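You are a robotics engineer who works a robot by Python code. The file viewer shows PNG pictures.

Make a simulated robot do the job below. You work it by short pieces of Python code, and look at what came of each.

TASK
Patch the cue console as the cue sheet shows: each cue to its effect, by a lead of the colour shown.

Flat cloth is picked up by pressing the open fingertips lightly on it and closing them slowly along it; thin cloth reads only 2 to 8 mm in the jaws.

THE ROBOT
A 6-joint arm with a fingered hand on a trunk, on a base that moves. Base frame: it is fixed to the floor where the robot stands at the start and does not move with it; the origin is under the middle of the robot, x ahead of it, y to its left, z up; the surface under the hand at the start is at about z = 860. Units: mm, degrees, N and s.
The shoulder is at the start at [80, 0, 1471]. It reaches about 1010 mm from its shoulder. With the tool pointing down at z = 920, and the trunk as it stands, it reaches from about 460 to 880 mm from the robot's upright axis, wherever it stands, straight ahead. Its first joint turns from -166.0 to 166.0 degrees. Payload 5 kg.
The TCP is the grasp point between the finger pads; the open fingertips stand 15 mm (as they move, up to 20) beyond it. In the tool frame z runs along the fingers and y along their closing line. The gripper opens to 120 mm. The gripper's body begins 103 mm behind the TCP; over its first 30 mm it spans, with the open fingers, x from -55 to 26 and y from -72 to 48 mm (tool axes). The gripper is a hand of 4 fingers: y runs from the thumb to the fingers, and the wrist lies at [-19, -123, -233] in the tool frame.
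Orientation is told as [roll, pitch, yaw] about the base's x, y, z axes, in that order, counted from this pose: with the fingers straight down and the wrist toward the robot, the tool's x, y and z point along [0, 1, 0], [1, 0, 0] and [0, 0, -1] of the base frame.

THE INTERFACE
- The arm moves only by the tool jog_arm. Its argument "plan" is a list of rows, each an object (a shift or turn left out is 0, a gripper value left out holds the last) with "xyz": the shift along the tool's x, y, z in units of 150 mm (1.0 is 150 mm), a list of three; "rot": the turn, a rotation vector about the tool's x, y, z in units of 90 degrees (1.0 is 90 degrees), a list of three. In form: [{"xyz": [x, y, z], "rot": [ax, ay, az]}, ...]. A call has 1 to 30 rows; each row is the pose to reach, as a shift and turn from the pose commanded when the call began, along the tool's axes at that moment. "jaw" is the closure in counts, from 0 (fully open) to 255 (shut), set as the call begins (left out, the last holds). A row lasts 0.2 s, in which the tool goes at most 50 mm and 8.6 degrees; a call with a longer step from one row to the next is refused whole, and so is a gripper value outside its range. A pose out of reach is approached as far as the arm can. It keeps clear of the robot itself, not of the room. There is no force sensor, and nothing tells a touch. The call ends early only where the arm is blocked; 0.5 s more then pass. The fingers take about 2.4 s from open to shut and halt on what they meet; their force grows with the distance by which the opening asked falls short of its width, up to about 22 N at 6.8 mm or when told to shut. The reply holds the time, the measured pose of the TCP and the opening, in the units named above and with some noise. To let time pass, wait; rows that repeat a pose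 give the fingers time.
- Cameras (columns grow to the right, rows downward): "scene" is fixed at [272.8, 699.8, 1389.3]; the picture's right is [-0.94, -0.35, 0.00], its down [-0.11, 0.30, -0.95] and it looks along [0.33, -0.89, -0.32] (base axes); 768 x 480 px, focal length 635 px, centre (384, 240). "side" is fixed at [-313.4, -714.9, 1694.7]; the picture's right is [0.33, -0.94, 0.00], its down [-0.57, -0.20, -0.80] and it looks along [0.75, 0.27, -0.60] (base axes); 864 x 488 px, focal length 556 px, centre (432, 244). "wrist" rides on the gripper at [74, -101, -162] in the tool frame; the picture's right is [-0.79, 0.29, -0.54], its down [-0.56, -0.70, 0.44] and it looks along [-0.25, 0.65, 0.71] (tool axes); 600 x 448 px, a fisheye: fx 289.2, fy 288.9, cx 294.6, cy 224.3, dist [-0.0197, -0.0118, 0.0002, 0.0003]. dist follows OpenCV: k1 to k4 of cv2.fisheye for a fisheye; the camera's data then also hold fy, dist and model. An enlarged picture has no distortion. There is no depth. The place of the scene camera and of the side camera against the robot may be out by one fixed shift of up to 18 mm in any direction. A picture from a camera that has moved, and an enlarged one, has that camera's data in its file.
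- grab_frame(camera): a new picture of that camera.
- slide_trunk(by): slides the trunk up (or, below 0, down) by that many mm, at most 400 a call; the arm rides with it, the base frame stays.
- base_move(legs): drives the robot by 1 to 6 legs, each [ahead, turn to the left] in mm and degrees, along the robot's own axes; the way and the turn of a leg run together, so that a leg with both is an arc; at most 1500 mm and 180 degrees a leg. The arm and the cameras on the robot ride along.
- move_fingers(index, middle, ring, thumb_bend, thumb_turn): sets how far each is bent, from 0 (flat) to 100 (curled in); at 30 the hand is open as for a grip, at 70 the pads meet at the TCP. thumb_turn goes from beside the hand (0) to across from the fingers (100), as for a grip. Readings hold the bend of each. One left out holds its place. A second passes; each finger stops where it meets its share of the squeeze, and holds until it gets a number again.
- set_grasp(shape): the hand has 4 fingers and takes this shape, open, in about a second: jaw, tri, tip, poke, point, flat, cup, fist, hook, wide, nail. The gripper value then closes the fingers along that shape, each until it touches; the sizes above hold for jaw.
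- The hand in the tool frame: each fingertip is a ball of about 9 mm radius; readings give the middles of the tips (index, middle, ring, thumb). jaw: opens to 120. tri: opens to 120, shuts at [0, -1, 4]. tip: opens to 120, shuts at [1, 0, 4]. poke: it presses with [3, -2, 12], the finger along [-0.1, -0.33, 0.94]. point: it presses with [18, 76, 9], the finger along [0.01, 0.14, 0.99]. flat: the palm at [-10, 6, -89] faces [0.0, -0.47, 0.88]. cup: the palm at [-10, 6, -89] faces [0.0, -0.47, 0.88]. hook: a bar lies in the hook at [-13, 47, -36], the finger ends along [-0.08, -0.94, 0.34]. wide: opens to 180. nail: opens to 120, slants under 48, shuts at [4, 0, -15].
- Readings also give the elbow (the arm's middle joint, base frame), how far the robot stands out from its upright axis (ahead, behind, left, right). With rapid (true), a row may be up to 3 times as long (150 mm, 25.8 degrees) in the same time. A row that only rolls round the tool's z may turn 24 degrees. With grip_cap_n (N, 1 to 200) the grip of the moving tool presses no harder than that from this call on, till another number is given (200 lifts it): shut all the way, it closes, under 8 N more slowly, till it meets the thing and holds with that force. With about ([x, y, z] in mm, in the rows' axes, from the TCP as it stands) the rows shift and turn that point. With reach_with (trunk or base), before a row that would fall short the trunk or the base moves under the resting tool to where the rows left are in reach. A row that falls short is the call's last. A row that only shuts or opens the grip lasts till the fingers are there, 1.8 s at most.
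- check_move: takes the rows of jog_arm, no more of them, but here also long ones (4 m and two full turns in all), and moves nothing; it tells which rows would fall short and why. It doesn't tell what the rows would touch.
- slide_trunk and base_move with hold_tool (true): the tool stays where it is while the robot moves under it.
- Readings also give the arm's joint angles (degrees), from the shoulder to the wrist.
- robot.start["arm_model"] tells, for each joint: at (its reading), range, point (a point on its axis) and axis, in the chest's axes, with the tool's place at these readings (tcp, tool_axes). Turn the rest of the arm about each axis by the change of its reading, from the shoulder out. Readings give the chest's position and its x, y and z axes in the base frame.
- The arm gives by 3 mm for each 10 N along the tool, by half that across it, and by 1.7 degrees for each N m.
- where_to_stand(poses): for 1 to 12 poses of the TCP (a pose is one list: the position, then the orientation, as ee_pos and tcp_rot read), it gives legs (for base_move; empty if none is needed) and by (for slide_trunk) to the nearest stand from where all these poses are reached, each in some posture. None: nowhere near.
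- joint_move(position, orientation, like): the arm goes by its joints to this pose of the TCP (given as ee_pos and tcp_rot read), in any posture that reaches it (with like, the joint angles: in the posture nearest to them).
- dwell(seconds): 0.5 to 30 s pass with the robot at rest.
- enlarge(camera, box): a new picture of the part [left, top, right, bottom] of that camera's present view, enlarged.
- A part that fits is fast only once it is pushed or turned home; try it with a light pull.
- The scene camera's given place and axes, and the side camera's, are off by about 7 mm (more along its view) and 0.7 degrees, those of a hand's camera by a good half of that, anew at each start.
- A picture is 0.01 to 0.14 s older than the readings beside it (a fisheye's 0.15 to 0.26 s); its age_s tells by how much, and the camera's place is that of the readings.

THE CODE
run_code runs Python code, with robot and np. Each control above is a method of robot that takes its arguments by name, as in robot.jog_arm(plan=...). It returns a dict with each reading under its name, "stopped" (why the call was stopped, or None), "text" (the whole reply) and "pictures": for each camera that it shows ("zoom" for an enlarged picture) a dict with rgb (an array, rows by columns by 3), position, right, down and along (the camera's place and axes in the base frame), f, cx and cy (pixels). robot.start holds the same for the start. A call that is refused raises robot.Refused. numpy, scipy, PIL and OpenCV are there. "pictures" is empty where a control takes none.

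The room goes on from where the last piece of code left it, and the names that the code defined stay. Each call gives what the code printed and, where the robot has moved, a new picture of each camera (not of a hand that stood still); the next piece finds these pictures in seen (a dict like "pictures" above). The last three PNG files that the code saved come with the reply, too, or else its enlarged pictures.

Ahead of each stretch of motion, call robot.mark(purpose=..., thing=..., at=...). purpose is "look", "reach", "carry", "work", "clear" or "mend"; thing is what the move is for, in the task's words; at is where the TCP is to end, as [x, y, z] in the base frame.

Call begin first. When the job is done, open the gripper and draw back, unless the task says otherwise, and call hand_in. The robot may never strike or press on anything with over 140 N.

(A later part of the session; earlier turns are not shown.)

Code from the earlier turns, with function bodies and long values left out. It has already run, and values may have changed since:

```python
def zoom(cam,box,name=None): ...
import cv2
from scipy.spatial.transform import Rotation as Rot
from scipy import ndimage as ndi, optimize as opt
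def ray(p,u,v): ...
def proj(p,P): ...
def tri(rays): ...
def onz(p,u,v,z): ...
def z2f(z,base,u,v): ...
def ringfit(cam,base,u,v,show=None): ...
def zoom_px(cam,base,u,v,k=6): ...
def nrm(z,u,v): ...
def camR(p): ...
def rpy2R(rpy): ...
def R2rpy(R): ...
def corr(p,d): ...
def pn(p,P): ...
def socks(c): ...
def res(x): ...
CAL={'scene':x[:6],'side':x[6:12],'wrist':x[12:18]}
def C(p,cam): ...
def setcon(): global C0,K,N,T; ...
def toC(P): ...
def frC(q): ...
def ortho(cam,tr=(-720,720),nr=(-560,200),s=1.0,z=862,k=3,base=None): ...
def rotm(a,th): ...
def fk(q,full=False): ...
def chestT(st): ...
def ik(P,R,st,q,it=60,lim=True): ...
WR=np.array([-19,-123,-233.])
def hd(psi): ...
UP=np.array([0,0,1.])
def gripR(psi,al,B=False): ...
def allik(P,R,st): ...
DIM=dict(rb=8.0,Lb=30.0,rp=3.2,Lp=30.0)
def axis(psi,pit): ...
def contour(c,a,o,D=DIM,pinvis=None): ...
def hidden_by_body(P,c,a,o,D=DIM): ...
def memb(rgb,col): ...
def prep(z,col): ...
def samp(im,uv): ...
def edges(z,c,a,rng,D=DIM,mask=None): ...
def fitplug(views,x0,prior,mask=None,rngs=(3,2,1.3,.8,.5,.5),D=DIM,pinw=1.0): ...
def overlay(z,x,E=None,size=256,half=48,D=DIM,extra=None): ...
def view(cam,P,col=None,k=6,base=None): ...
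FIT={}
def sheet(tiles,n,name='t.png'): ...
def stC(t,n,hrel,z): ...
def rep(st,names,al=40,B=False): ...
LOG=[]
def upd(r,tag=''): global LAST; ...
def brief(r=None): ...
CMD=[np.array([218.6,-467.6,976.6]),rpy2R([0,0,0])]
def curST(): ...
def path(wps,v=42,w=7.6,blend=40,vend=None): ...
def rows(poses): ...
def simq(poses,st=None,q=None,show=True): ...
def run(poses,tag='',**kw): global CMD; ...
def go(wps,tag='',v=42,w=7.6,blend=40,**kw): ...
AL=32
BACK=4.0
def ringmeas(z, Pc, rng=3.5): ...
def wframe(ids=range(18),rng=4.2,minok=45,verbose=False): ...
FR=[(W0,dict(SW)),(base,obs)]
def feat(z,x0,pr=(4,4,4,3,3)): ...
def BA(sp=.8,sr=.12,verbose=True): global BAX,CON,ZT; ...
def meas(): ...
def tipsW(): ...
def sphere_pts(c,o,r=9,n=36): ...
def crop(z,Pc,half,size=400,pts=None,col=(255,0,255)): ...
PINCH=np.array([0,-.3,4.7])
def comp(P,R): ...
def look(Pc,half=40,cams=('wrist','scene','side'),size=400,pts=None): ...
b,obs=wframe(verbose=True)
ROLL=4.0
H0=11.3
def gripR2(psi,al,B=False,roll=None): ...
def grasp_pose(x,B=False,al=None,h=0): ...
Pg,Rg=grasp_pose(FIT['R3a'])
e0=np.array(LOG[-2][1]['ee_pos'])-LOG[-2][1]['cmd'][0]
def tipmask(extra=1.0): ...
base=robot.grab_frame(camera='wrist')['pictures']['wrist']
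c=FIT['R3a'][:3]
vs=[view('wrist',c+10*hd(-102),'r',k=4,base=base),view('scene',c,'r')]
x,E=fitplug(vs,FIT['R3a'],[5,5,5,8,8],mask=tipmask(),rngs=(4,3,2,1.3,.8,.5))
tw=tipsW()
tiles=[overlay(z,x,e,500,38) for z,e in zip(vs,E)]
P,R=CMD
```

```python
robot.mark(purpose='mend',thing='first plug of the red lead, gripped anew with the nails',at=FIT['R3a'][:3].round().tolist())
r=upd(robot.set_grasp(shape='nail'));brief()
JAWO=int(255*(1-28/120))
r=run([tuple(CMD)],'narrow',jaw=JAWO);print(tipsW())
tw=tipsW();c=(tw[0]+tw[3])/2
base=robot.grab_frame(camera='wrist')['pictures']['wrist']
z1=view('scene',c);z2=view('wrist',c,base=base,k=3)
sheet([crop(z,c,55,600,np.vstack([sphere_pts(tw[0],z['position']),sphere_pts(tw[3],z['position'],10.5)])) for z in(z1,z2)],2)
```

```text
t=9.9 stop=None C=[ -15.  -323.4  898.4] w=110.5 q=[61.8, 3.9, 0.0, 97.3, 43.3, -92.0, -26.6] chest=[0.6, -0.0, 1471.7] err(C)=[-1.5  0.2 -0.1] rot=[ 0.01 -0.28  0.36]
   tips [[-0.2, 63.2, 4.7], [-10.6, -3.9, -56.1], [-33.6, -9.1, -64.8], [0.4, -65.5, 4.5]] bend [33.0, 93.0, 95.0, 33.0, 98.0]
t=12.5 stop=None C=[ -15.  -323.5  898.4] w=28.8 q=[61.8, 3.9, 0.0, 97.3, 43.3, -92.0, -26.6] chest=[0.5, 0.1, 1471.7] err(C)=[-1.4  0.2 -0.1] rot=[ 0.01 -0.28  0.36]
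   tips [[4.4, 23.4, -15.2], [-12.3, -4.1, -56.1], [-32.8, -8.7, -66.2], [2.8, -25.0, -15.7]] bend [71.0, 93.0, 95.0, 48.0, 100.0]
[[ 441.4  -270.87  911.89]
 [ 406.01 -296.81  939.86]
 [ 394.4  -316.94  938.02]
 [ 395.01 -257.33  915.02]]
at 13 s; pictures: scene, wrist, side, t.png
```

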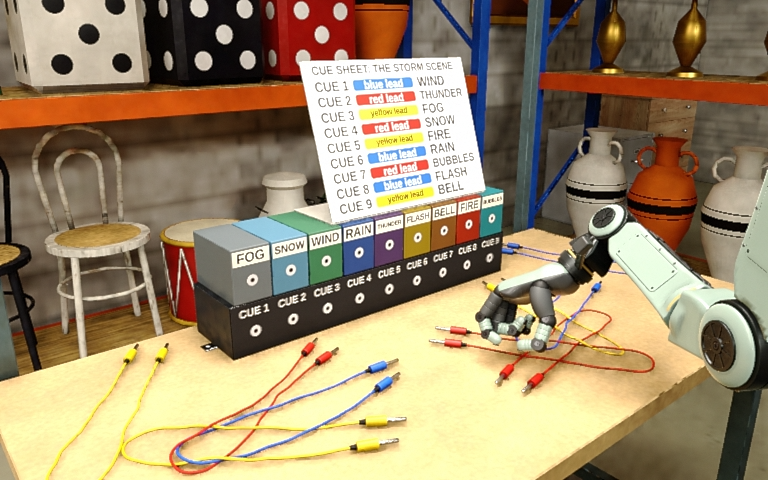

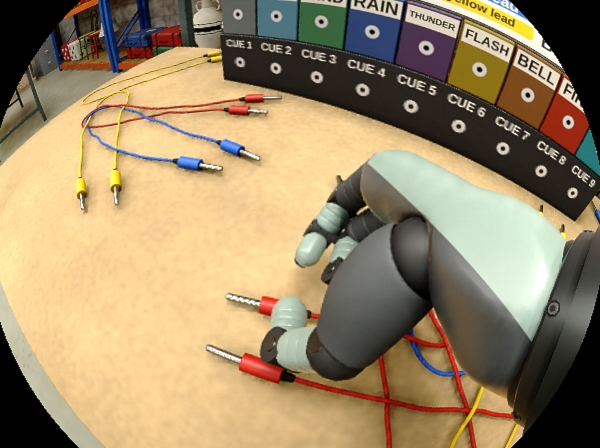

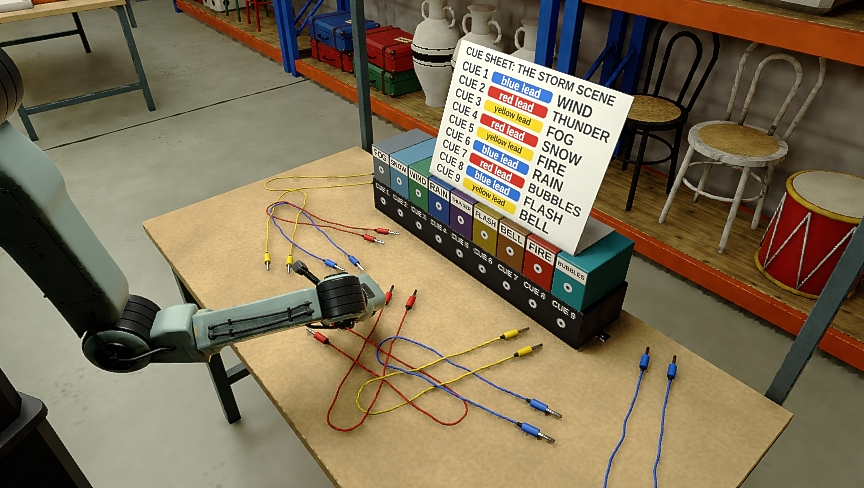

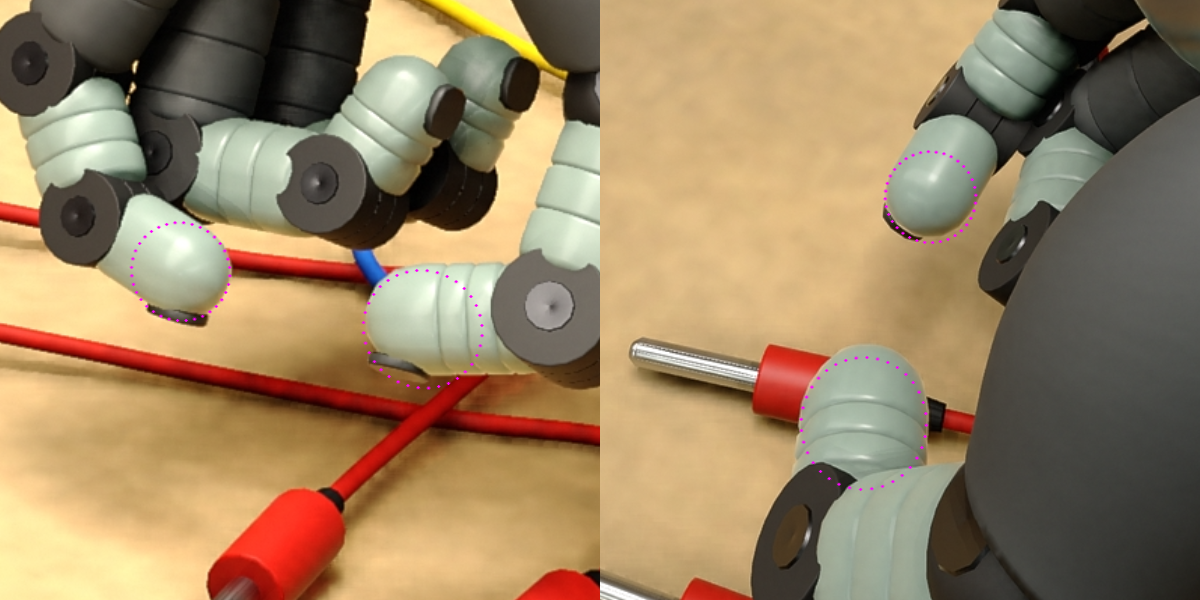

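```python
vs=[view('wrist',FIT['R3a'][:3]+10*hd(-102),'r',k=4,base=base),view('scene',FIT['R3a'][:3],'r')]
x,E=fitplug(vs,FIT['R3a'],[5,5,1,8,1],mask=tipmask(),rngs=(4,3,2,1.3,.8,.5));print(x,FIT['R3a'])
tiles=[overlay(z,x,e,400,38) for z,e in zip(vs,E)]
FIT['R3a']=x
PINCH=np.array([3.6,-.3,-15.4]);AL=27;ROLL=0;H0=11.3;BACK=3.0
Pg,Rg=grasp_pose(x)
r=go([(Pg-[0,1.3,0.3],Rg)],'down nail',v=14);print(tipsW(),meas()[0]-Pg)
tiles+=look(x[:3],cams=('wrist','scene'),size=400,half=38)
sheet(tiles,2)
```

```text
[ 417.09 -249.93  868.01 -107.61    0.18] [ 420.54 -252.45  867.51 -102.26   -0.03]
rows 5 maxerr 0.0 qmin [ 61.   2.  93.  44. -91. -39.] qmax [ 62.   4.  96.  44. -86. -29.] maxstep 4 elbow [ -42. -703. 1066.]
t=14.0 stop=None C=[ -20.2 -326.9  861.3] w=28.4 q=[60.5, 2.5, 0.0, 93.5, 42.8, -87.2, -37.4] chest=[-1.0, -0.4, 1470.8] err(C)=[1.3 2.7 5.6] rot=[ 0.91 -0.1   0.41]
   tips [[4.4, 23.4, -15.2], [-10.5, -4.0, -55.2], [-32.5, -7.9, -66.1], [5.1, -23.9, -17.6]] bend [71.0, 93.0, 95.0, 48.0, 100.0]
[[ 441.67 -261.01  876.44]
 [ 408.62 -285.83  905.84]
 [ 399.5  -308.95  905.67]
 [ 395.44 -251.23  879.72]] [ 1.65 -3.77  5.35]
at 14 s; pictures: scene, wrist, side, t.png
```

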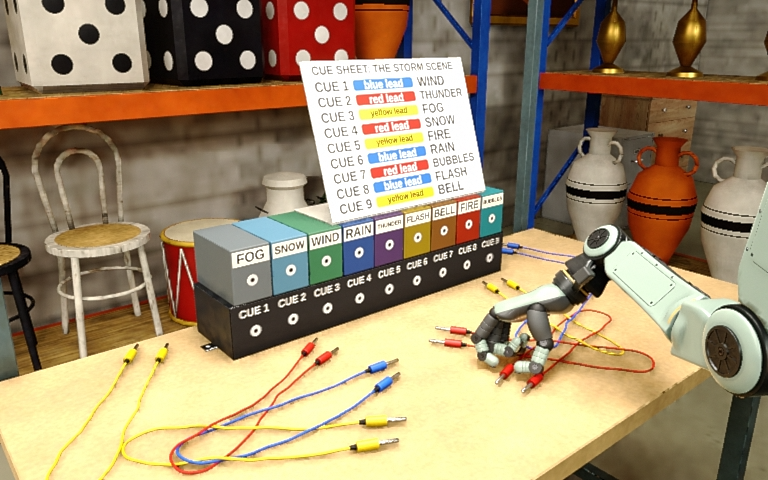

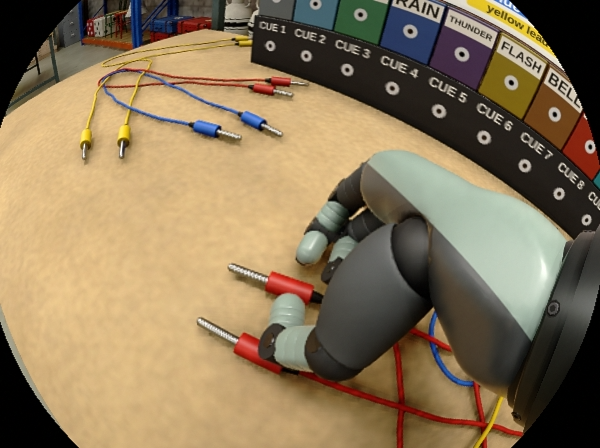

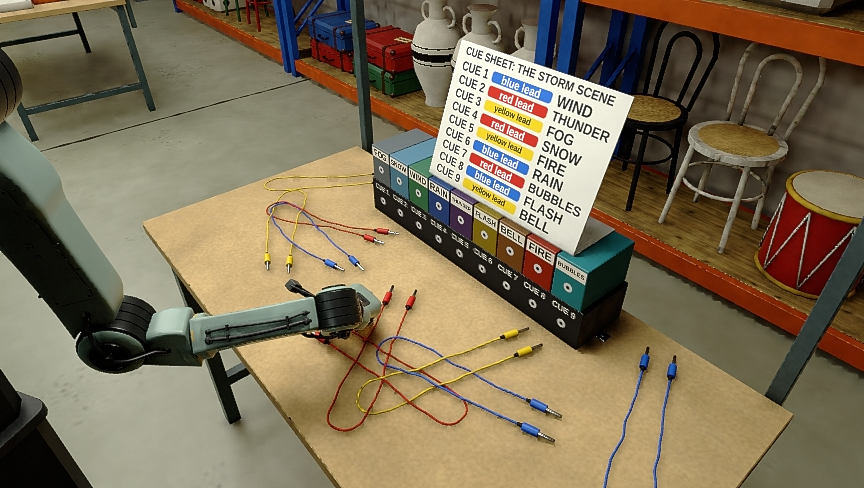

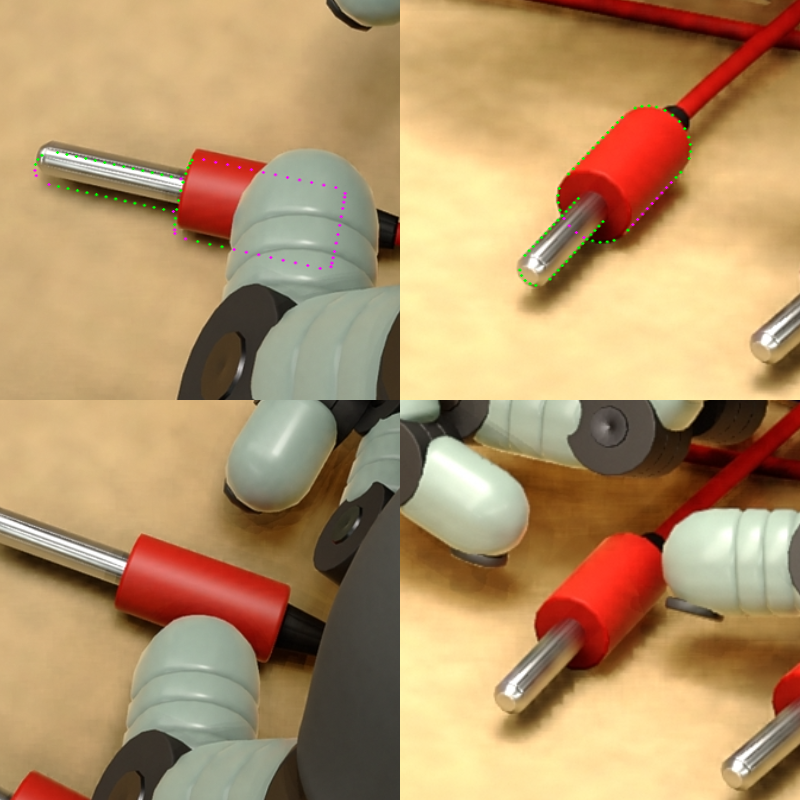

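```python
robot.mark(purpose='mend',thing='the outer plug of the red lead for cue 7',at=FIT['R3b'][:3].round().tolist())
Pg,Rg=grasp_pose(FIT['R3b'],h=22)
r=go([(CMD[0]+[0,0,32],CMD[1]),(Pg,Rg)],'over R3b',v=22,blend=14);print(tipsW())
def relocate(nm,cams=('wrist','scene','side'),rngs=(6,4,3,2,1.3,.8,.5),x0=None,mask=None):
    x0=FIT[nm] if x0 is None else x0;out={};tiles=[]
    for cm in cams:
        b=robot.grab_frame(camera='wrist')['pictures']['wrist'] if cm=='wrist' else None
        z=view(cm,x0[:3]+12*hd(x0[3]),nm[0].lower(),k=3.5 if cm=='wrist' else 6,base=b)
        if z is None: continue
        x,E=fitplug([z],np.r_[x0[:2],867.5,x0[3],0],[8,8,.02,8,.02],mask=mask or tipmask(),rngs=rngs)
        out[cm]=x;print(nm,cm,toC(x[:3]),'psi %.1f'%x[3],'n',E[0][2].sum());tiles.append(overlay(z,x,E[0],330,42))
    sheet(tiles,3)
    return out
o=relocate('R3b',('wrist','scene'));print(toC(FIT['R3b'][:3]),FIT['R3b'][3])
```

```text
rows 6 maxerr 0.0 qmin [ 61.  -6.  94.  44. -90. -38.] qmax [ 67.   2. 105.  44. -87. -35.] maxstep 4 elbow [ -69. -749. 1062.]
t=15.7 stop=None C=[  -9.2 -378.5  877.3] w=28.5 q=[67.0, -5.6, 0.0, 104.7, 43.5, -89.0, -35.8] chest=[-0.6, -0.6, 1470.6] err(C)=[-0.4  0.8 -0.7] rot=[ 0.1  -0.3   0.03]
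   tips [[4.4, 23.4, -15.2], [-10.5, -4.0, -55.2], [-32.5, -7.9, -66.1], [2.2, -24.6, -16.1]] bend [71.0, 93.0, 95.0, 48.0, 100.0]
[[ 390.34 -246.89  892.82]
 [ 354.37 -267.7   921.9 ]
 [ 342.77 -289.68  921.76]
 [ 344.14 -233.67  892.71]]
R3b wrist [  -6.53 -379.12  867.5 ] psi -101.6 n 67
R3b scene [  -8.22 -377.25  867.5 ] psi -101.5 n 67
[  -7.97 -379.41  867.51] -101.34765971280876
at 16 s; pictures: scene, wrist, side, t.png
```

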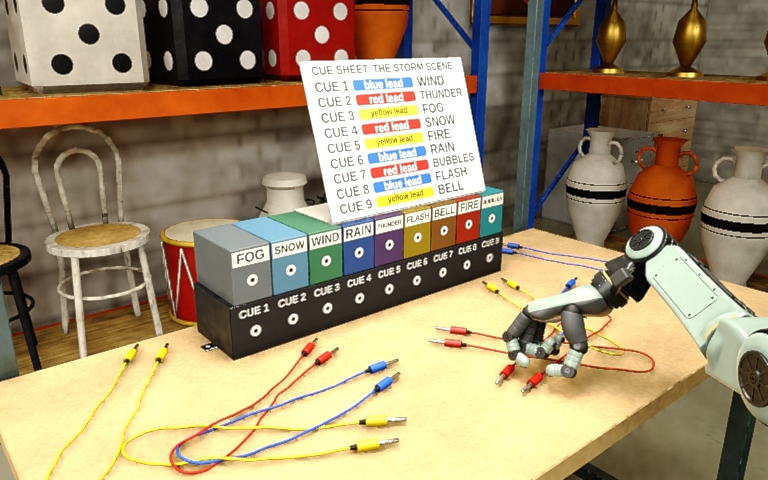

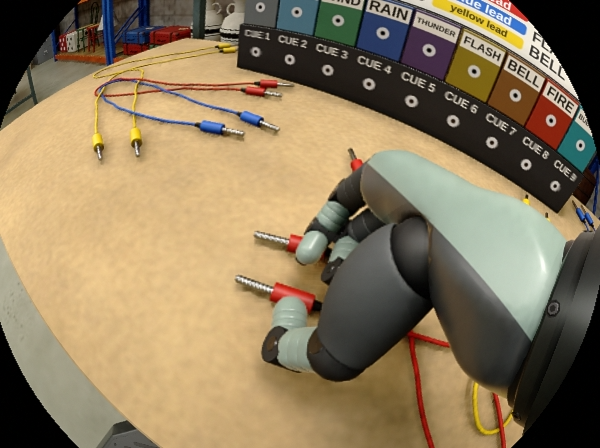

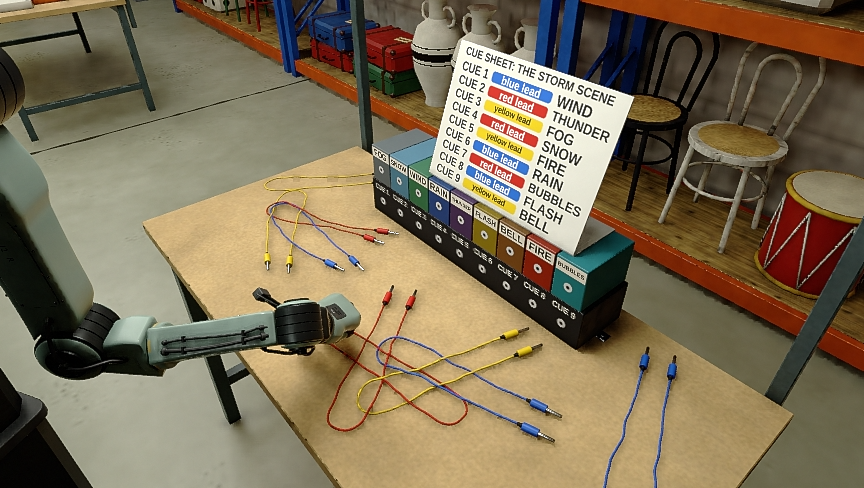

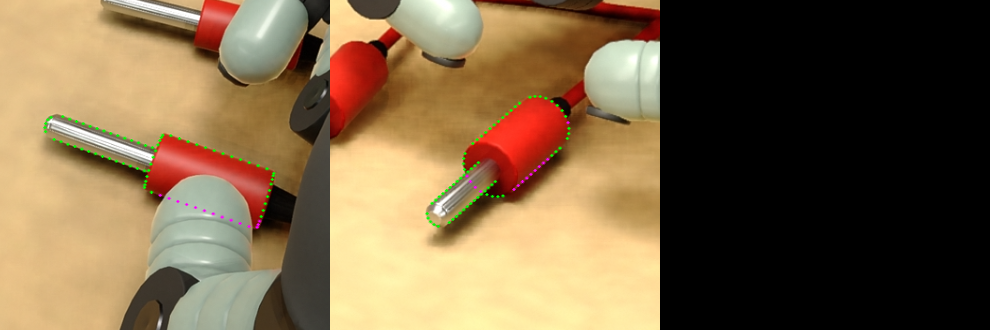

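```python
FIT['R3b']=(o['wrist']+o['scene'])/2
Pg,Rg=grasp_pose(FIT['R3b'])
r=go([(Pg-1.5*Rg[:,1],Rg)],'down nail',v=12);print(tipsW(),meas()[0]-Pg)
tiles=look(FIT['R3b'][:3],cams=('wrist','scene'),size=450,half=36)
r=run([tuple(CMD)],'close',jaw=255,grip_cap_n=6);print(tipsW(),meas()[0]-Pg)
tiles+=look(FIT['R3b'][:3],cams=('wrist','scene'),size=450,half=36)
sheet(tiles,2)
```

```text
rows 4 maxerr 0.0 qmin [ 67.  -6. 101.  44. -89. -39.] qmax [ 67.  -6. 104.  44. -87. -36.] maxstep 1 elbow [ -68. -748. 1062.]
t=17.0 stop=None C=[  -8.4 -379.   857.6] w=27.8 q=[67.2, -5.6, 0.0, 101.0, 43.7, -86.5, -38.5] chest=[-0.3, -0.4, 1471.1] err(C)=[-0.5  0.5  1.6] rot=[-0.05 -0.1   0.1 ]
   tips [[4.4, 23.4, -15.2], [-10.5, -4.0, -55.2], [-32.5, -7.9, -66.1], [3.4, -24.3, -16.3]] bend [71.0, 93.0, 95.0, 48.0, 100.0]
[[ 389.42 -247.3   873.15]
 [ 353.4  -268.24  902.08]
 [ 341.84 -290.25  901.84]
 [ 343.79 -233.32  873.67]] [-0.75  0.68  1.65]
t=19.2 stop=None C=[  -8.3 -379.6  857.7] w=7.5 q=[67.1, -5.6, 0.0, 101.1, 43.6, -86.6, -38.4] chest=[-0.8, -0.2, 1471.2] err(C)=[-0.4 -0.1  1.7] rot=[ 0.13 -0.3   0.19]
   tips [[5.1, 11.0, -13.7], [-11.4, -3.2, -61.1], [-32.6, -8.3, -71.2], [1.5, -17.3, -17.7]] bend [75.0, 96.0, 98.0, 48.0, 100.0]
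[[ 377.65 -241.86  872.19]
 [ 352.77 -271.48  907.17]
 [ 340.41 -292.08  906.69]
 [ 349.25 -237.54  874.25]] [-1.25  0.88  1.75]
at 19 s; pictures: scene, wrist, side, t.png
```

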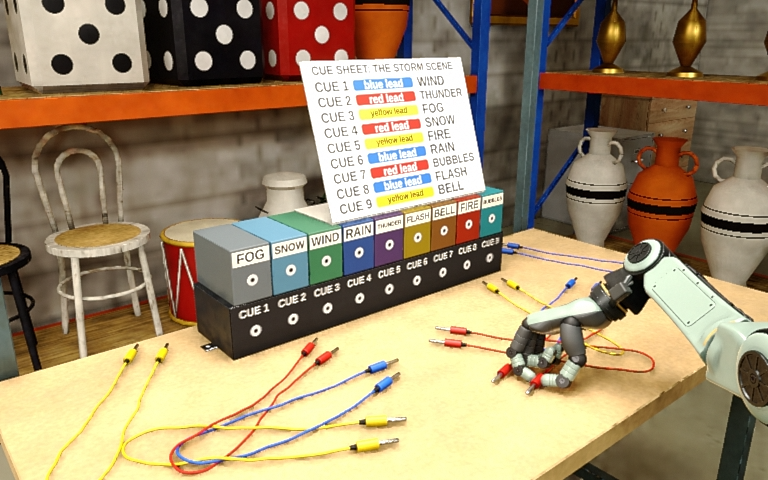

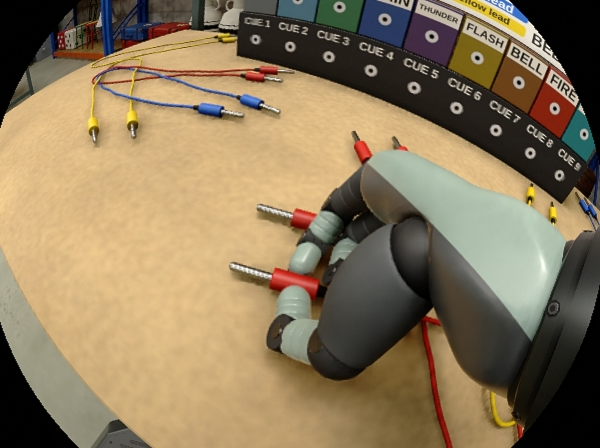

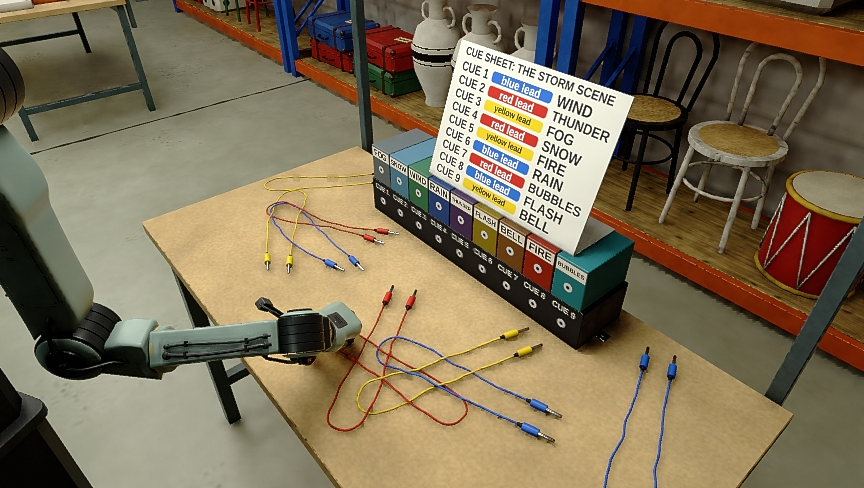

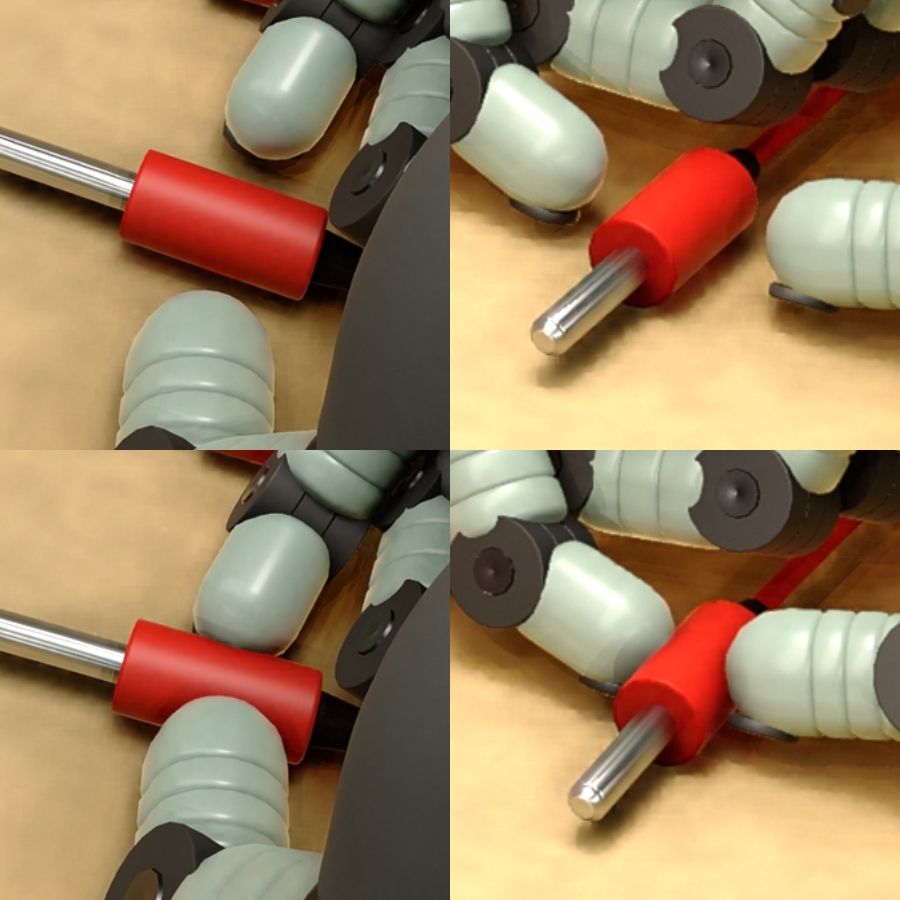

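```python
robot.mark(purpose='carry',thing='first plug of the red lead to cue 7',at=(K[6]-57*N).round().tolist())
P,R=CMD
r=run([(P+[0,0,h],R) for h in(5,13,21,29,35)],'lift');print(tipsW())
c=FIT['R3b'][:3]+[0,0,32]
sheet(look(c+8*hd(-101),cams=('wrist','scene'),size=550,half=42),2)
```

```text
t=20.7 stop=None C=[  -9.  -378.3  891.8] w=7.3 q=[67.0, -5.5, 0.0, 106.8, 43.4, -90.8, -34.3] chest=[-0.7, -0.2, 1471.2] err(C)=[-1.1  1.2  0.8] rot=[ 0.13 -0.3   0.19]
   tips [[5.1, 11.0, -13.7], [-11.3, -2.8, -68.9], [-32.7, -6.8, -78.5], [1.5, -17.3, -17.7]] bend [75.0, 100.0, 100.0, 48.0, 100.0]
[[ 379.05 -241.96  906.29]
 [ 353.47 -274.95  948.29]
 [ 342.17 -295.86  947.26]
 [ 350.65 -237.64  908.35]]
at 21 s; pictures: scene, wrist, side, t.png
```

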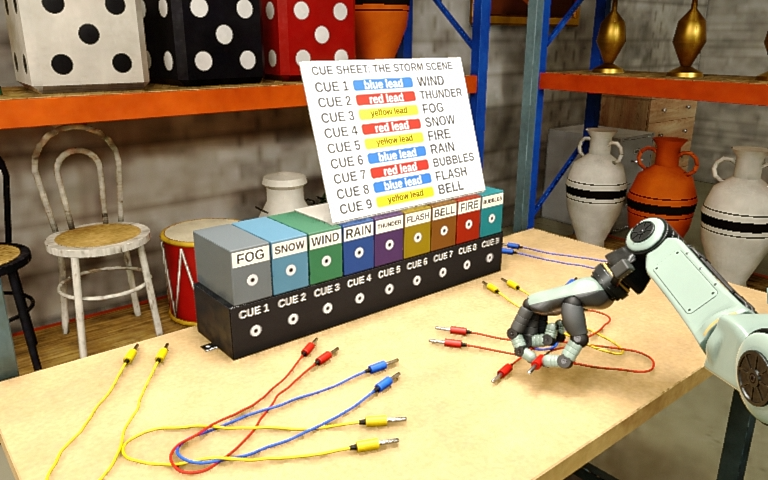

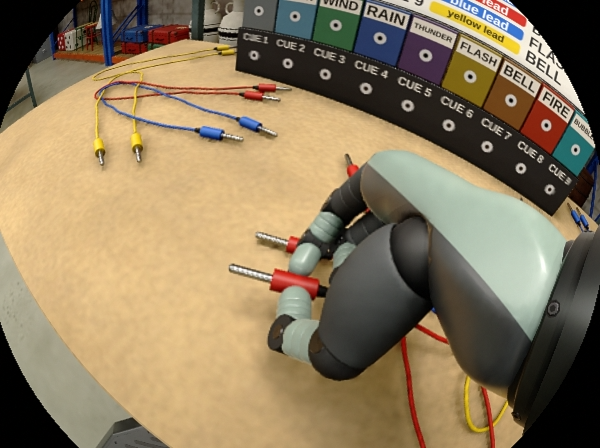

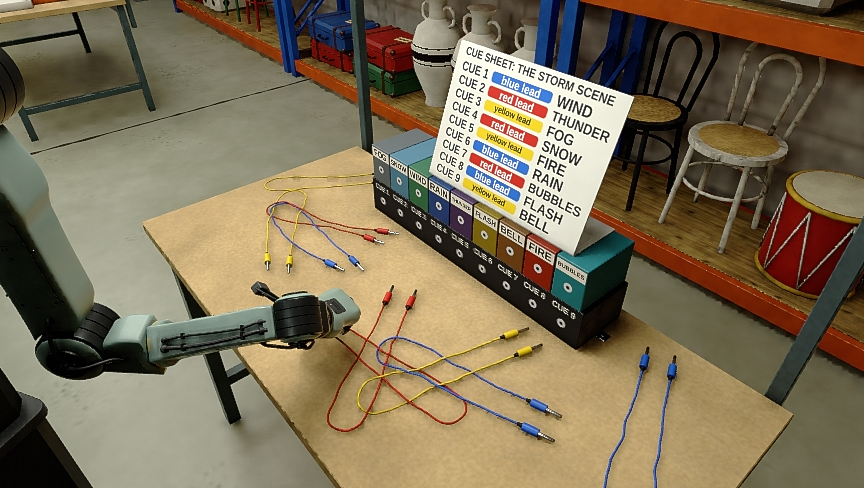

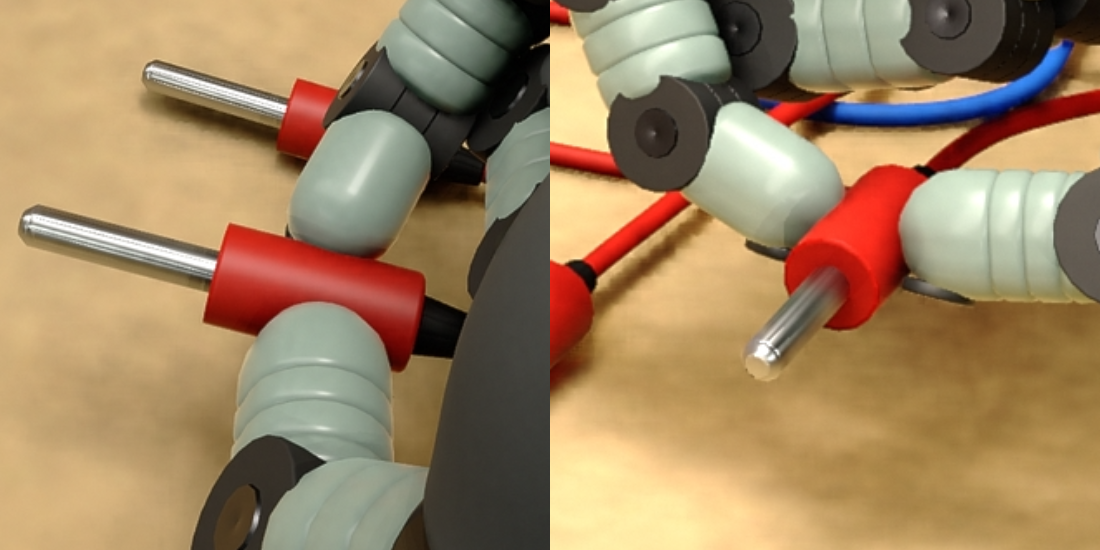

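```python
def wloc(ids=range(18),sp=1.2,sr=.2,verbose=True,rng=4.2,minok=40):
    base,obs=wframe(ids,rng=rng,minok=minok)
    if len(obs)==0: print('no rings');return base,CAL['wrist'].copy(),obs
    def rs(d):
        cam=corr(base,CAL['wrist']+d);return np.r_[(pn(cam,K[list(obs)])-np.array(list(obs.values()))).ravel()/4e-4,d/[sp,sp,sp,sr,sr,sr]]
    s=opt.least_squares(rs,np.zeros(6),loss='soft_l1')
    if verbose: print('wloc',list(obs),s.x,'rms %.2f'%np.sqrt((s.fun[:-6]**2).mean()))
    return base,CAL['wrist']+s.x,obs
def wview(base,d,P,col,k=4):
    u,v=proj(corr(base,d),P);raw=zoom_px('wrist',base,u,v,k);z=corr(raw,d);z['raw']=raw
    return prep(z,col) if col else z
base,dW,obs=wloc();FR.append((base,obs))
P,R=meas();print('mount',R.T@(base['position']-P))
x0=FIT['R3b'].copy();x0[2]+=33.5
zw=wview(base,dW,x0[:3]+14*hd(x0[3]),'r',4);zs=view('scene',x0[:3],'r')
print(zw['f'])
x,E=fitplug([zw,zs],x0,[8,8,8,10,10],mask=tipmask(),rngs=(4,3,2,1.3,.8,.5,.4));print('two',x)
x1,E1=fitplug([zw],x,[8,8,8,10,10],mask=tipmask(),rngs=(1.3,.8,.5,.4,.4));print('one',x1)
tiles=[overlay(z,x,e,600,38) for z,e in zip([zw,zs],E)];sheet(tiles,2)
def inhand(x):
    P,R=meas();return R.T@(x[:3]-P),R.T@axis(*x[3:])
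c_,a_=inhand(x);print(c_,a_,np.degrees(np.arctan2(a_[2],a_[0])))
```

```text
wloc [0, 1, 2, 3, 4, 5, 6, 7, 8, 9, 10, 11, 12, 13, 14, 15, 16] [-0.2   0.19  1.6  -0.08  0.09  0.02] rms 0.61
mount [  73.2  -101.94 -161.02]
1042.1
two [ 365.85 -236.3   902.51 -107.04    0.58]
one [ 364.63 -236.16  904.36 -106.92    0.55]
[ 4.38 -3.31 -9.77] [ 0.89 -0.1   0.44] 26.13714514557439
at 21 s; pictures: t.png
```

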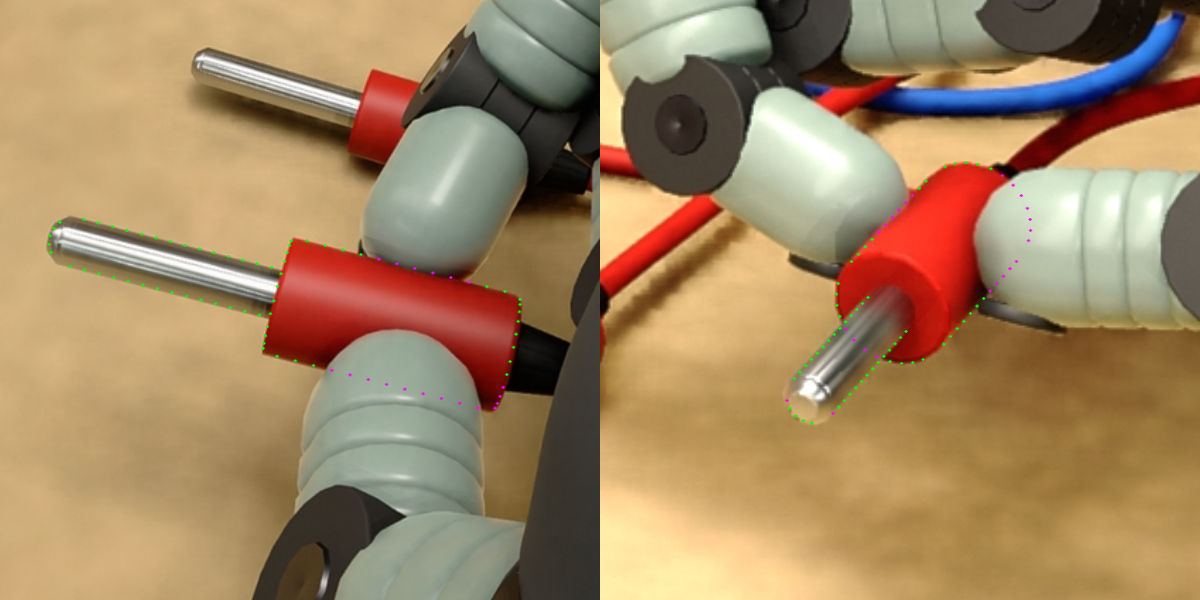

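```python
q,n,ok,kind,sc=E[0]
def rs(y):
    D=dict(zip(DIM,y[:4]));out=[]
    for z,(q,n,ok,kind,sc) in zip([zw,zs],E):
        P=contour(y[4:7],axis(*y[7:]),z['position'],D)[0];out.append((((proj(z,P)-q)*n).sum(1))[ok]/sc)
    return np.concatenate(out)
s=opt.least_squares(rs,np.r_[list(DIM.values()),x],loss='cauchy',f_scale=.15);print(s.x,np.median(np.abs(s.fun)))
cp=corr(base,dW)['position'];tiles=[]
for cm in('scene','side'):
    z=view(cm,cp);tiles.append(crop(z,cp,70,600,np.vstack([cp,sphere_pts(cp,z['position'],20),cp+np.outer(np.arange(0,50,5),axis(*x[3:]))])))
sheet(tiles,2)
```

```text
[   7.42   30.3     3.1    29.85  365.87 -236.42  902.44 -107.18    0.79] 0.07244997814481555
at 21 s; pictures: t.png
```

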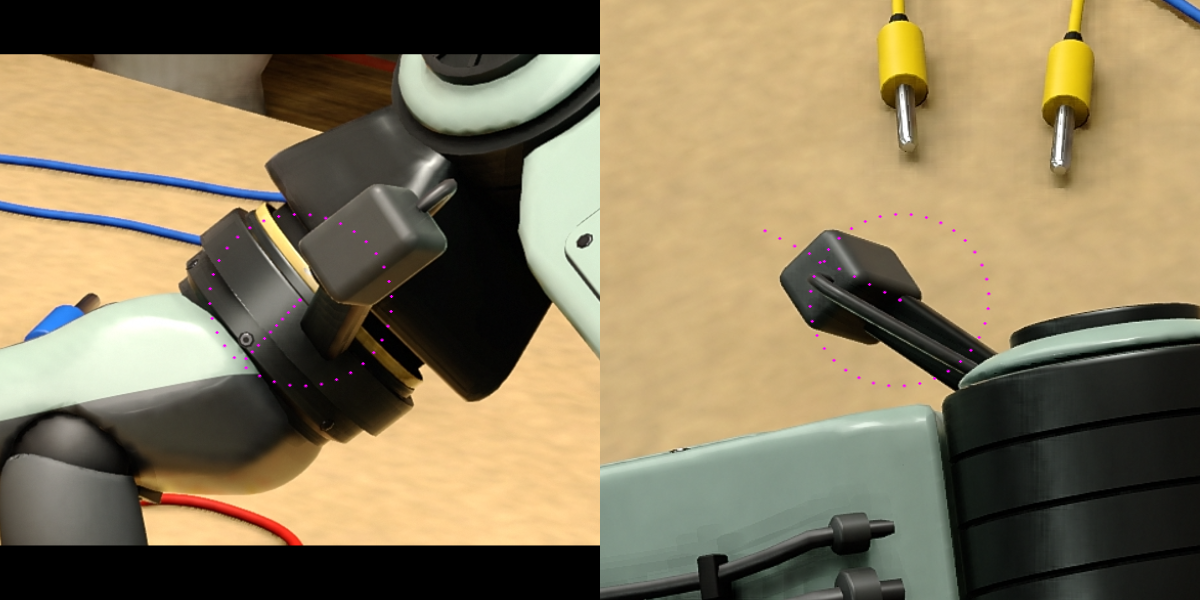

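```python
DIM.update(rb=7.45,Lb=30.25,rp=3.1,Lp=29.85)
TIPL=45.0
def align(a,b):
    v=np.cross(a,b);s=np.linalg.norm(v)
    return np.eye(3) if s<1e-9 else rotm(v/s,np.arctan2(s,a@b))
def ins_pose(i,c_,a_,gap,roll=6,B=False):
    R=gripR(0,np.degrees(np.arctan2(a_[2],abs(a_[0]))),B)
    R=align(R@a_,N)@R;R=rotm(N,np.radians(-roll if B else roll))@R
    return K[i]-N*(gap+TIPL)-R@c_,R
HC,HA=inhand(x)
Pi,Ri=ins_pose(6,HC,HA,12)
print('cam',toC(Pi+Ri@[72.6,-100,-163]),'wrist',toC(Pi+Ri@WR))
Rm=Rot.from_matrix(CMD[1]);mid=lambda R1,R2,f:R1@Rot.from_rotvec(f*Rot.from_matrix(R1.T@R2).as_rotvec()).as_matrix()
wps=[(CMD[0]+[0,0,30]+25*T+20*N,mid(CMD[1],Ri,.15)),(Pi-70*N+[0,0,15],mid(CMD[1],Ri,.95)),(Pi,Ri)]
ps=path(wps,v=36);simq(ps);print(robot.check_move(plan=rows(ps))['text'])
r=run(ps,'carry')
sheet(look(K[6]-25*N,size=400,half=55),3)
```

```text
cam [  73.77  -53.83 1082.02] wrist [  42.43 -164.13 1107.92]
rows 17 maxerr 0.0 qmin [ 41.  -6.  56. -32. -90. -32.] qmax [ 68.  33. 112.  43. -64. 102.] maxstep 11 elbow [ -69. -749. 1062.]
every row is in reach
fingertips at the last pose, as now bent (base frame): [[557.0, -549.0, 908.0], [532.0, -519.0, 952.0], [514.0, -502.0, 951.0], [570.0, -524.0, 913.0]]
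t=24.5 stop=None C=[155.4 -56.2 897.1] w=7.1 q=[41.0, 32.9, 0.0, 56.9, -31.9, -66.7, 101.2] chest=[-0.5, -0.5, 1471.2] err(C)=[0.6 0.7 2.9] rot=[ 0.32 -0.08 -0.14]
   tips [[5.1, 11.0, -13.7], [-11.0, -2.2, -68.9], [-33.1, -4.9, -78.2], [3.8, -17.4, -17.4]] bend [75.0, 100.0, 100.0, 48.0, 100.0]
at 25 s; pictures: scene, wrist, side, t.png
```

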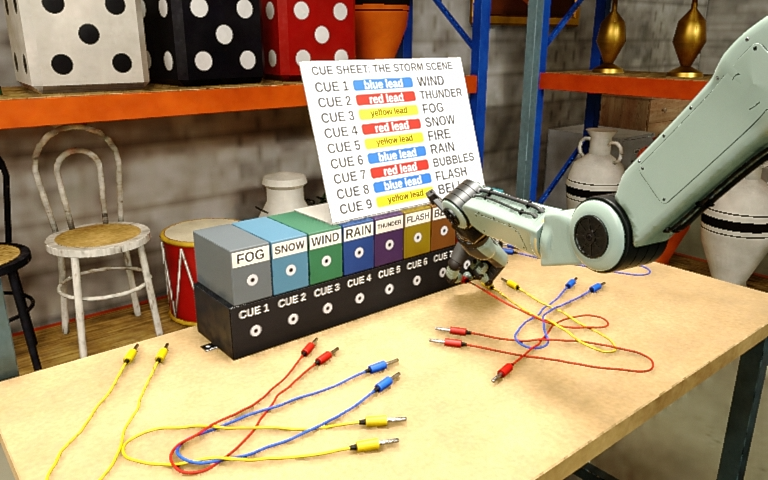

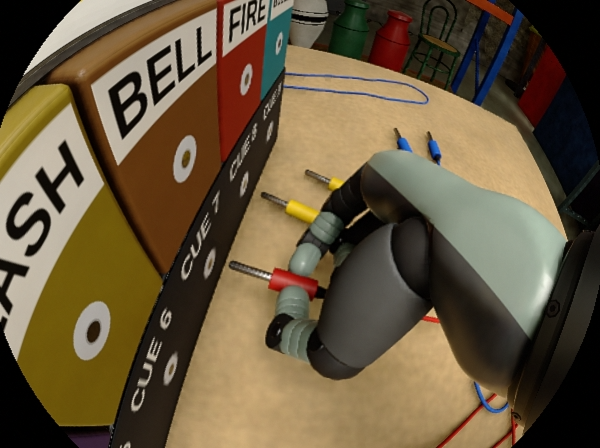

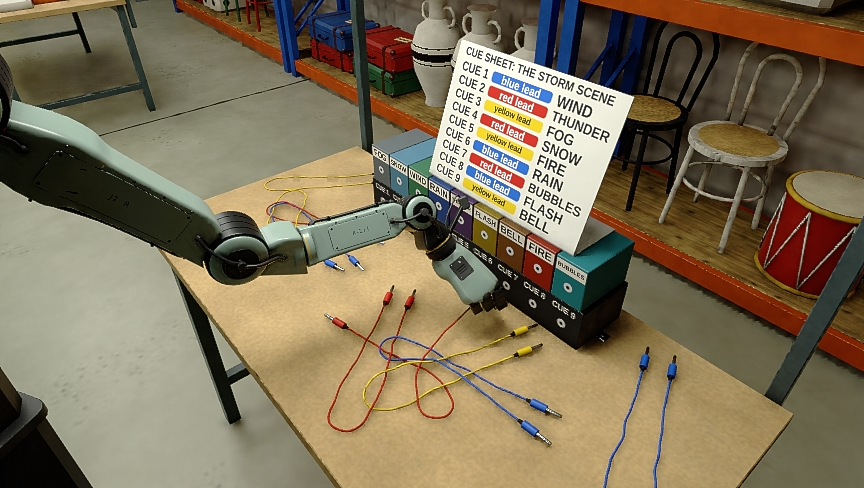

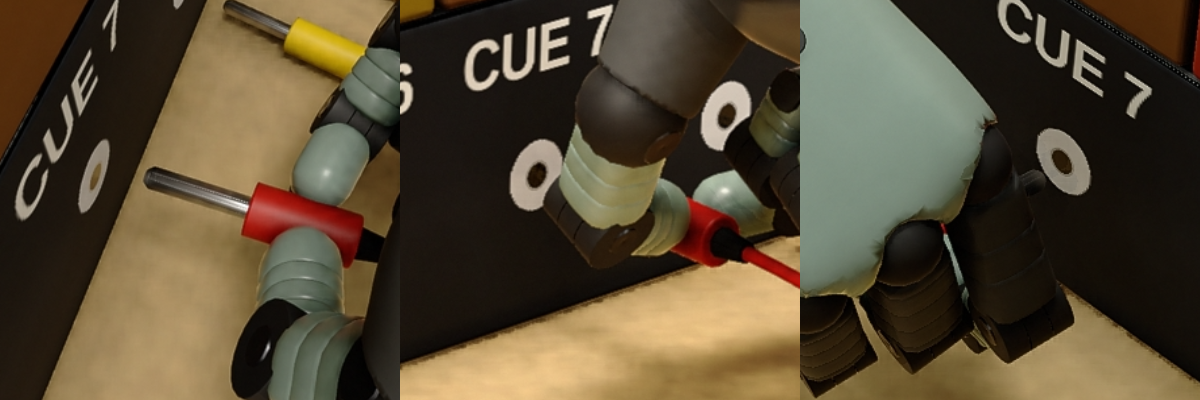

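```python
def vec2x(c,a): return np.r_[c,np.degrees(np.arctan2(a@T,a@N)),np.degrees(np.arcsin(a[2]))]
def cam2(cam): return cam['position'],camR(cam)
def wloc2(ids,verbose=True,sp=1.2,sr=.2):
    base=robot.grab_frame(camera='wrist')['pictures']['wrist'];d=np.zeros(6);zs={}
    for i in ids:
        cb=corr(base,CAL['wrist']);v=K[i]-cb['position']
        if v@cb['along']/np.linalg.norm(v)<.55: continue
        u,w=proj(cb,K[i])
        if not(10<u<590 and 10<w<438): continue
        zs[i]=zoom_px('wrist',base,u,w,6 if np.linalg.norm(v)>140 else 4)
    for it,rng in enumerate((7,2.1)):
        obs={}
        for i,raw in zs.items():
            z=corr(raw,CAL['wrist']+d);c,n,r_,md=ringmeas(z,K[i],rng)
            if c is not None and n>=36 and abs(r_-10.15)<.5: obs[i]=pn(z,c)[0]
        if not obs: print('no rings');break
        def rs(d):
            cam=corr(base,CAL['wrist']+d);return np.r_[(pn(cam,K[list(obs)])-np.array(list(obs.values()))).ravel()/6e-4,d/[sp,sp,sp,sr,sr,sr]]
        s=opt.least_squares(rs,d,loss='soft_l1');d=s.x
    if verbose and obs: print('wloc',list(obs),d,'rms %.2f'%np.sqrt((s.fun[:-6]**2).mean()))
    return base,CAL['wrist']+d,obs
def near(i):
    c=i%9;return [j for j in range(18) if -2<=j%9-c<=3]
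def report(x,i,tag=''):
    tip=x[:3]+TIPL*axis(*x[3:]);d=toC(tip)-toC(K[i]);print(tag,'tip-socket t,n,z',d,'yaw %.1f pitch %.1f'%(x[3],x[4]));return d
base,dW,obs=wloc2(near(6))
P,R=meas();x0=vec2x(P+R@HC,R@HA);report(x0,6,'pred')
zw=wview(base,dW,x0[:3]+14*N,'r',4)
x1,E1=fitplug([zw],x0,[5,5,5,8,8],mask=tipmask(),rngs=(4,3,2,1.3,.8,.5,.4));report(x1,6,'wrist')
zs=view('scene',x1[:3]+10*N,'r');zd=view('side',x1[:3]+30*N,'r')
for z in(zs,zd): c,n,r_,md=ringmeas(z,K[6],2);print('ring',None if c is None else toC(c)-toC(K[6]),n)
sheet([overlay(zw,x1,E1[0],600,42),overlay(zs,x1,None,600,42),crop(zd,x1[:3]+45*N,20,600,contour(x1[:3],axis(*x1[3:]),zd['position'])[0],(0,255,0))],3)
```

```text
no rings
pred tip-socket t,n,z [  0.44 -11.3    2.88] yaw -0.3 pitch -0.0
wrist tip-socket t,n,z [ 1.25 -8.96  3.84] yaw 2.7 pitch 0.8
ring [ 0.09  0.   -0.01] 47
ring [ 0.09 -0.   -0.06] 60
at 25 s; pictures: t.png
```

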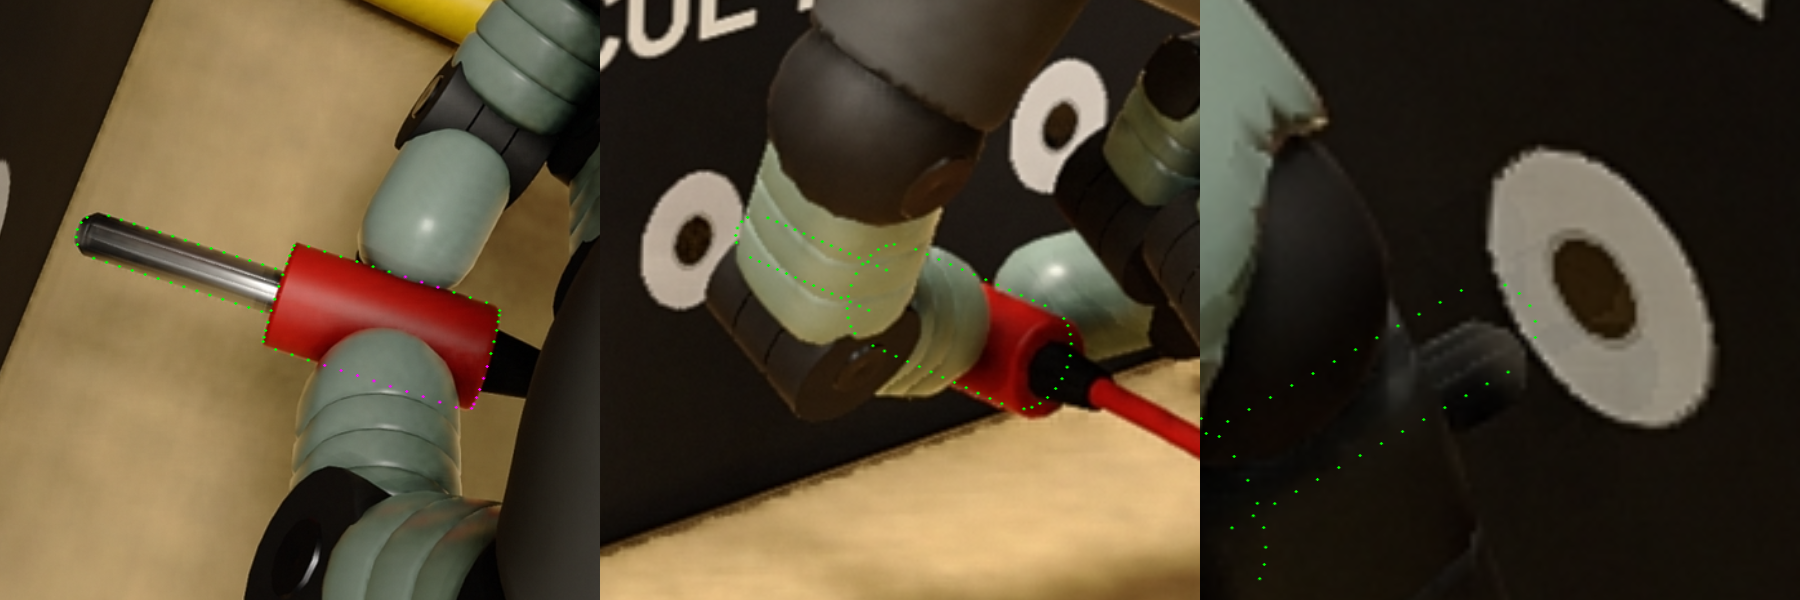

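```python
def onface(z,uv,i):
    o,d=ray(z,*uv);return o+d*((K[i]-o)@N)/(d@N)
def ringcoarse(z,i,rng=6):
    Pc=K[i];th=np.linspace(0,2*np.pi,48,endpoint=False);dirs=np.outer(np.cos(th),T)+np.outer(np.sin(th),UP)
    g=cv2.GaussianBlur(z['rgb'].min(2).astype(np.float32),(0,0),1.5)
    sc=z['f']/((Pc-z['position'])@z['along']);c0=proj(z,Pc)
    a,b=proj(z,Pc+7.5*dirs),proj(z,Pc+13*dirs)
    gs=np.arange(-rng*sc,rng*sc,max(1,.25*sc));G=np.stack(np.meshgrid(gs,gs),-1).reshape(-1,1,2)
    s=np.clip(samp(g,G+a[None])-samp(g,G+b[None]),-30,50).mean(1);k=s.argmax()
    return onface(z,c0+G[k,0],i),s[k]
def wloc2(ids,verbose=True,sp=1.5,sr=.25,dbg=False):
    base=robot.grab_frame(camera='wrist')['pictures']['wrist'];d=np.zeros(6);zs={}
    for i in ids:
        cb=corr(base,CAL['wrist']);v=K[i]-cb['position']
        if v@cb['along']/np.linalg.norm(v)<.55: continue
        u,w=proj(cb,K[i])
        if not(10<u<590 and 10<w<438): continue
        zs[i]=zoom_px('wrist',base,u,w,5 if np.linalg.norm(v)>140 else 3.5)
    for it in range(2):
        obs={};tl=[]
        for i,raw in zs.items():
            z=corr(raw,CAL['wrist']+d)
            c0,s0=ringcoarse(z,i,6 if it==0 else 2)
            c,n,r_,md=ringmeas(z,c0,1.4)
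            if dbg: print(i,round(s0),None if c is None else (toC(c)-toC(K[i]))[[0,2]],n,round(r_,2),round(md,2))
            if c is not None and n>=36 and s0>25 and abs(r_-10.15)<(1.0 if it==0 else .5): obs[i]=pn(z,c)[0]
        if not obs: print('no rings');break
        def rs(d):
            cam=corr(base,CAL['wrist']+d);return np.r_[(pn(cam,K[list(obs)])-np.array(list(obs.values()))).ravel()/6e-4,d/[sp,sp,sp,sr,sr,sr]]
        s=opt.least_squares(rs,d,loss='soft_l1');d=s.x
    if verbose and obs: print('wloc',list(obs),d,'rms %.2f'%np.sqrt((s.fun[:-6]**2).mean()))
    return base,CAL['wrist']+d,obs
base,dW,obs=wloc2(near(6),dbg=True)
zw=wview(base,dW,x0[:3]+22*N,'r',3.2)
x1,E1=fitplug([zw],x0,[5,5,5,8,8],mask=tipmask(),rngs=(4,3,2,1.3,.8,.5,.4));report(x1,6,'wrist')
th=np.linspace(0,2*np.pi,30,endpoint=False)
def ringpts(i,r=10.1): return K[i]+r*(np.outer(np.cos(th),T)+np.outer(np.sin(th),UP))
sheet([overlay(zw,x1,E1[0],600,56,extra=ringpts(6)),overlay(zs,x1,None,600,42),crop(zd,x1[:3]+45*N,20,600,contour(x1[:3],axis(*x1[3:]),zd['position'])[0],(0,255,0))],3)
```

```text
5 50 [-1.85 15.75] 60 9.51 0.04
6 50 [-7.7  15.81] 60 9.43 0.05
7 50 [-14.11  15.83] 60 9.49 0.06
8 50 [-20.47  15.59] 57 9.69 0.13
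14 50 [-1.48  7.91] 60 9.43 0.02
15 50 [-7.21  7.84] 60 9.38 0.03
16 50 [-13.19   7.73] 60 9.42 0.08
17 50 [-19.44   7.63] 60 9.61 0.15
5 50 [-0.08  0.13] 60 10.24 0.05
6 50 [0.1  0.12] 60 10.18 0.05
7 50 [-0.05  0.1 ] 60 10.16 0.05
8 50 [ 0.18 -0.21] 54 10.14 0.06
14 50 [0.01 0.03] 60 10.15 0.03
15 50 [-0.05  0.05] 60 10.14 0.04
16 50 [-0.08  0.04] 60 10.14 0.06
17 50 [-0.17  0.1 ] 57 10.13 0.05
wloc [5, 6, 7, 8, 14, 15, 16, 17] [ 3.57  1.04  2.09  0.16  0.22 -0.03] rms 0.48
wrist tip-socket t,n,z [  1.47 -13.44   5.64] yaw -0.0 pitch 6.7
at 25 s; pictures: t.png
```

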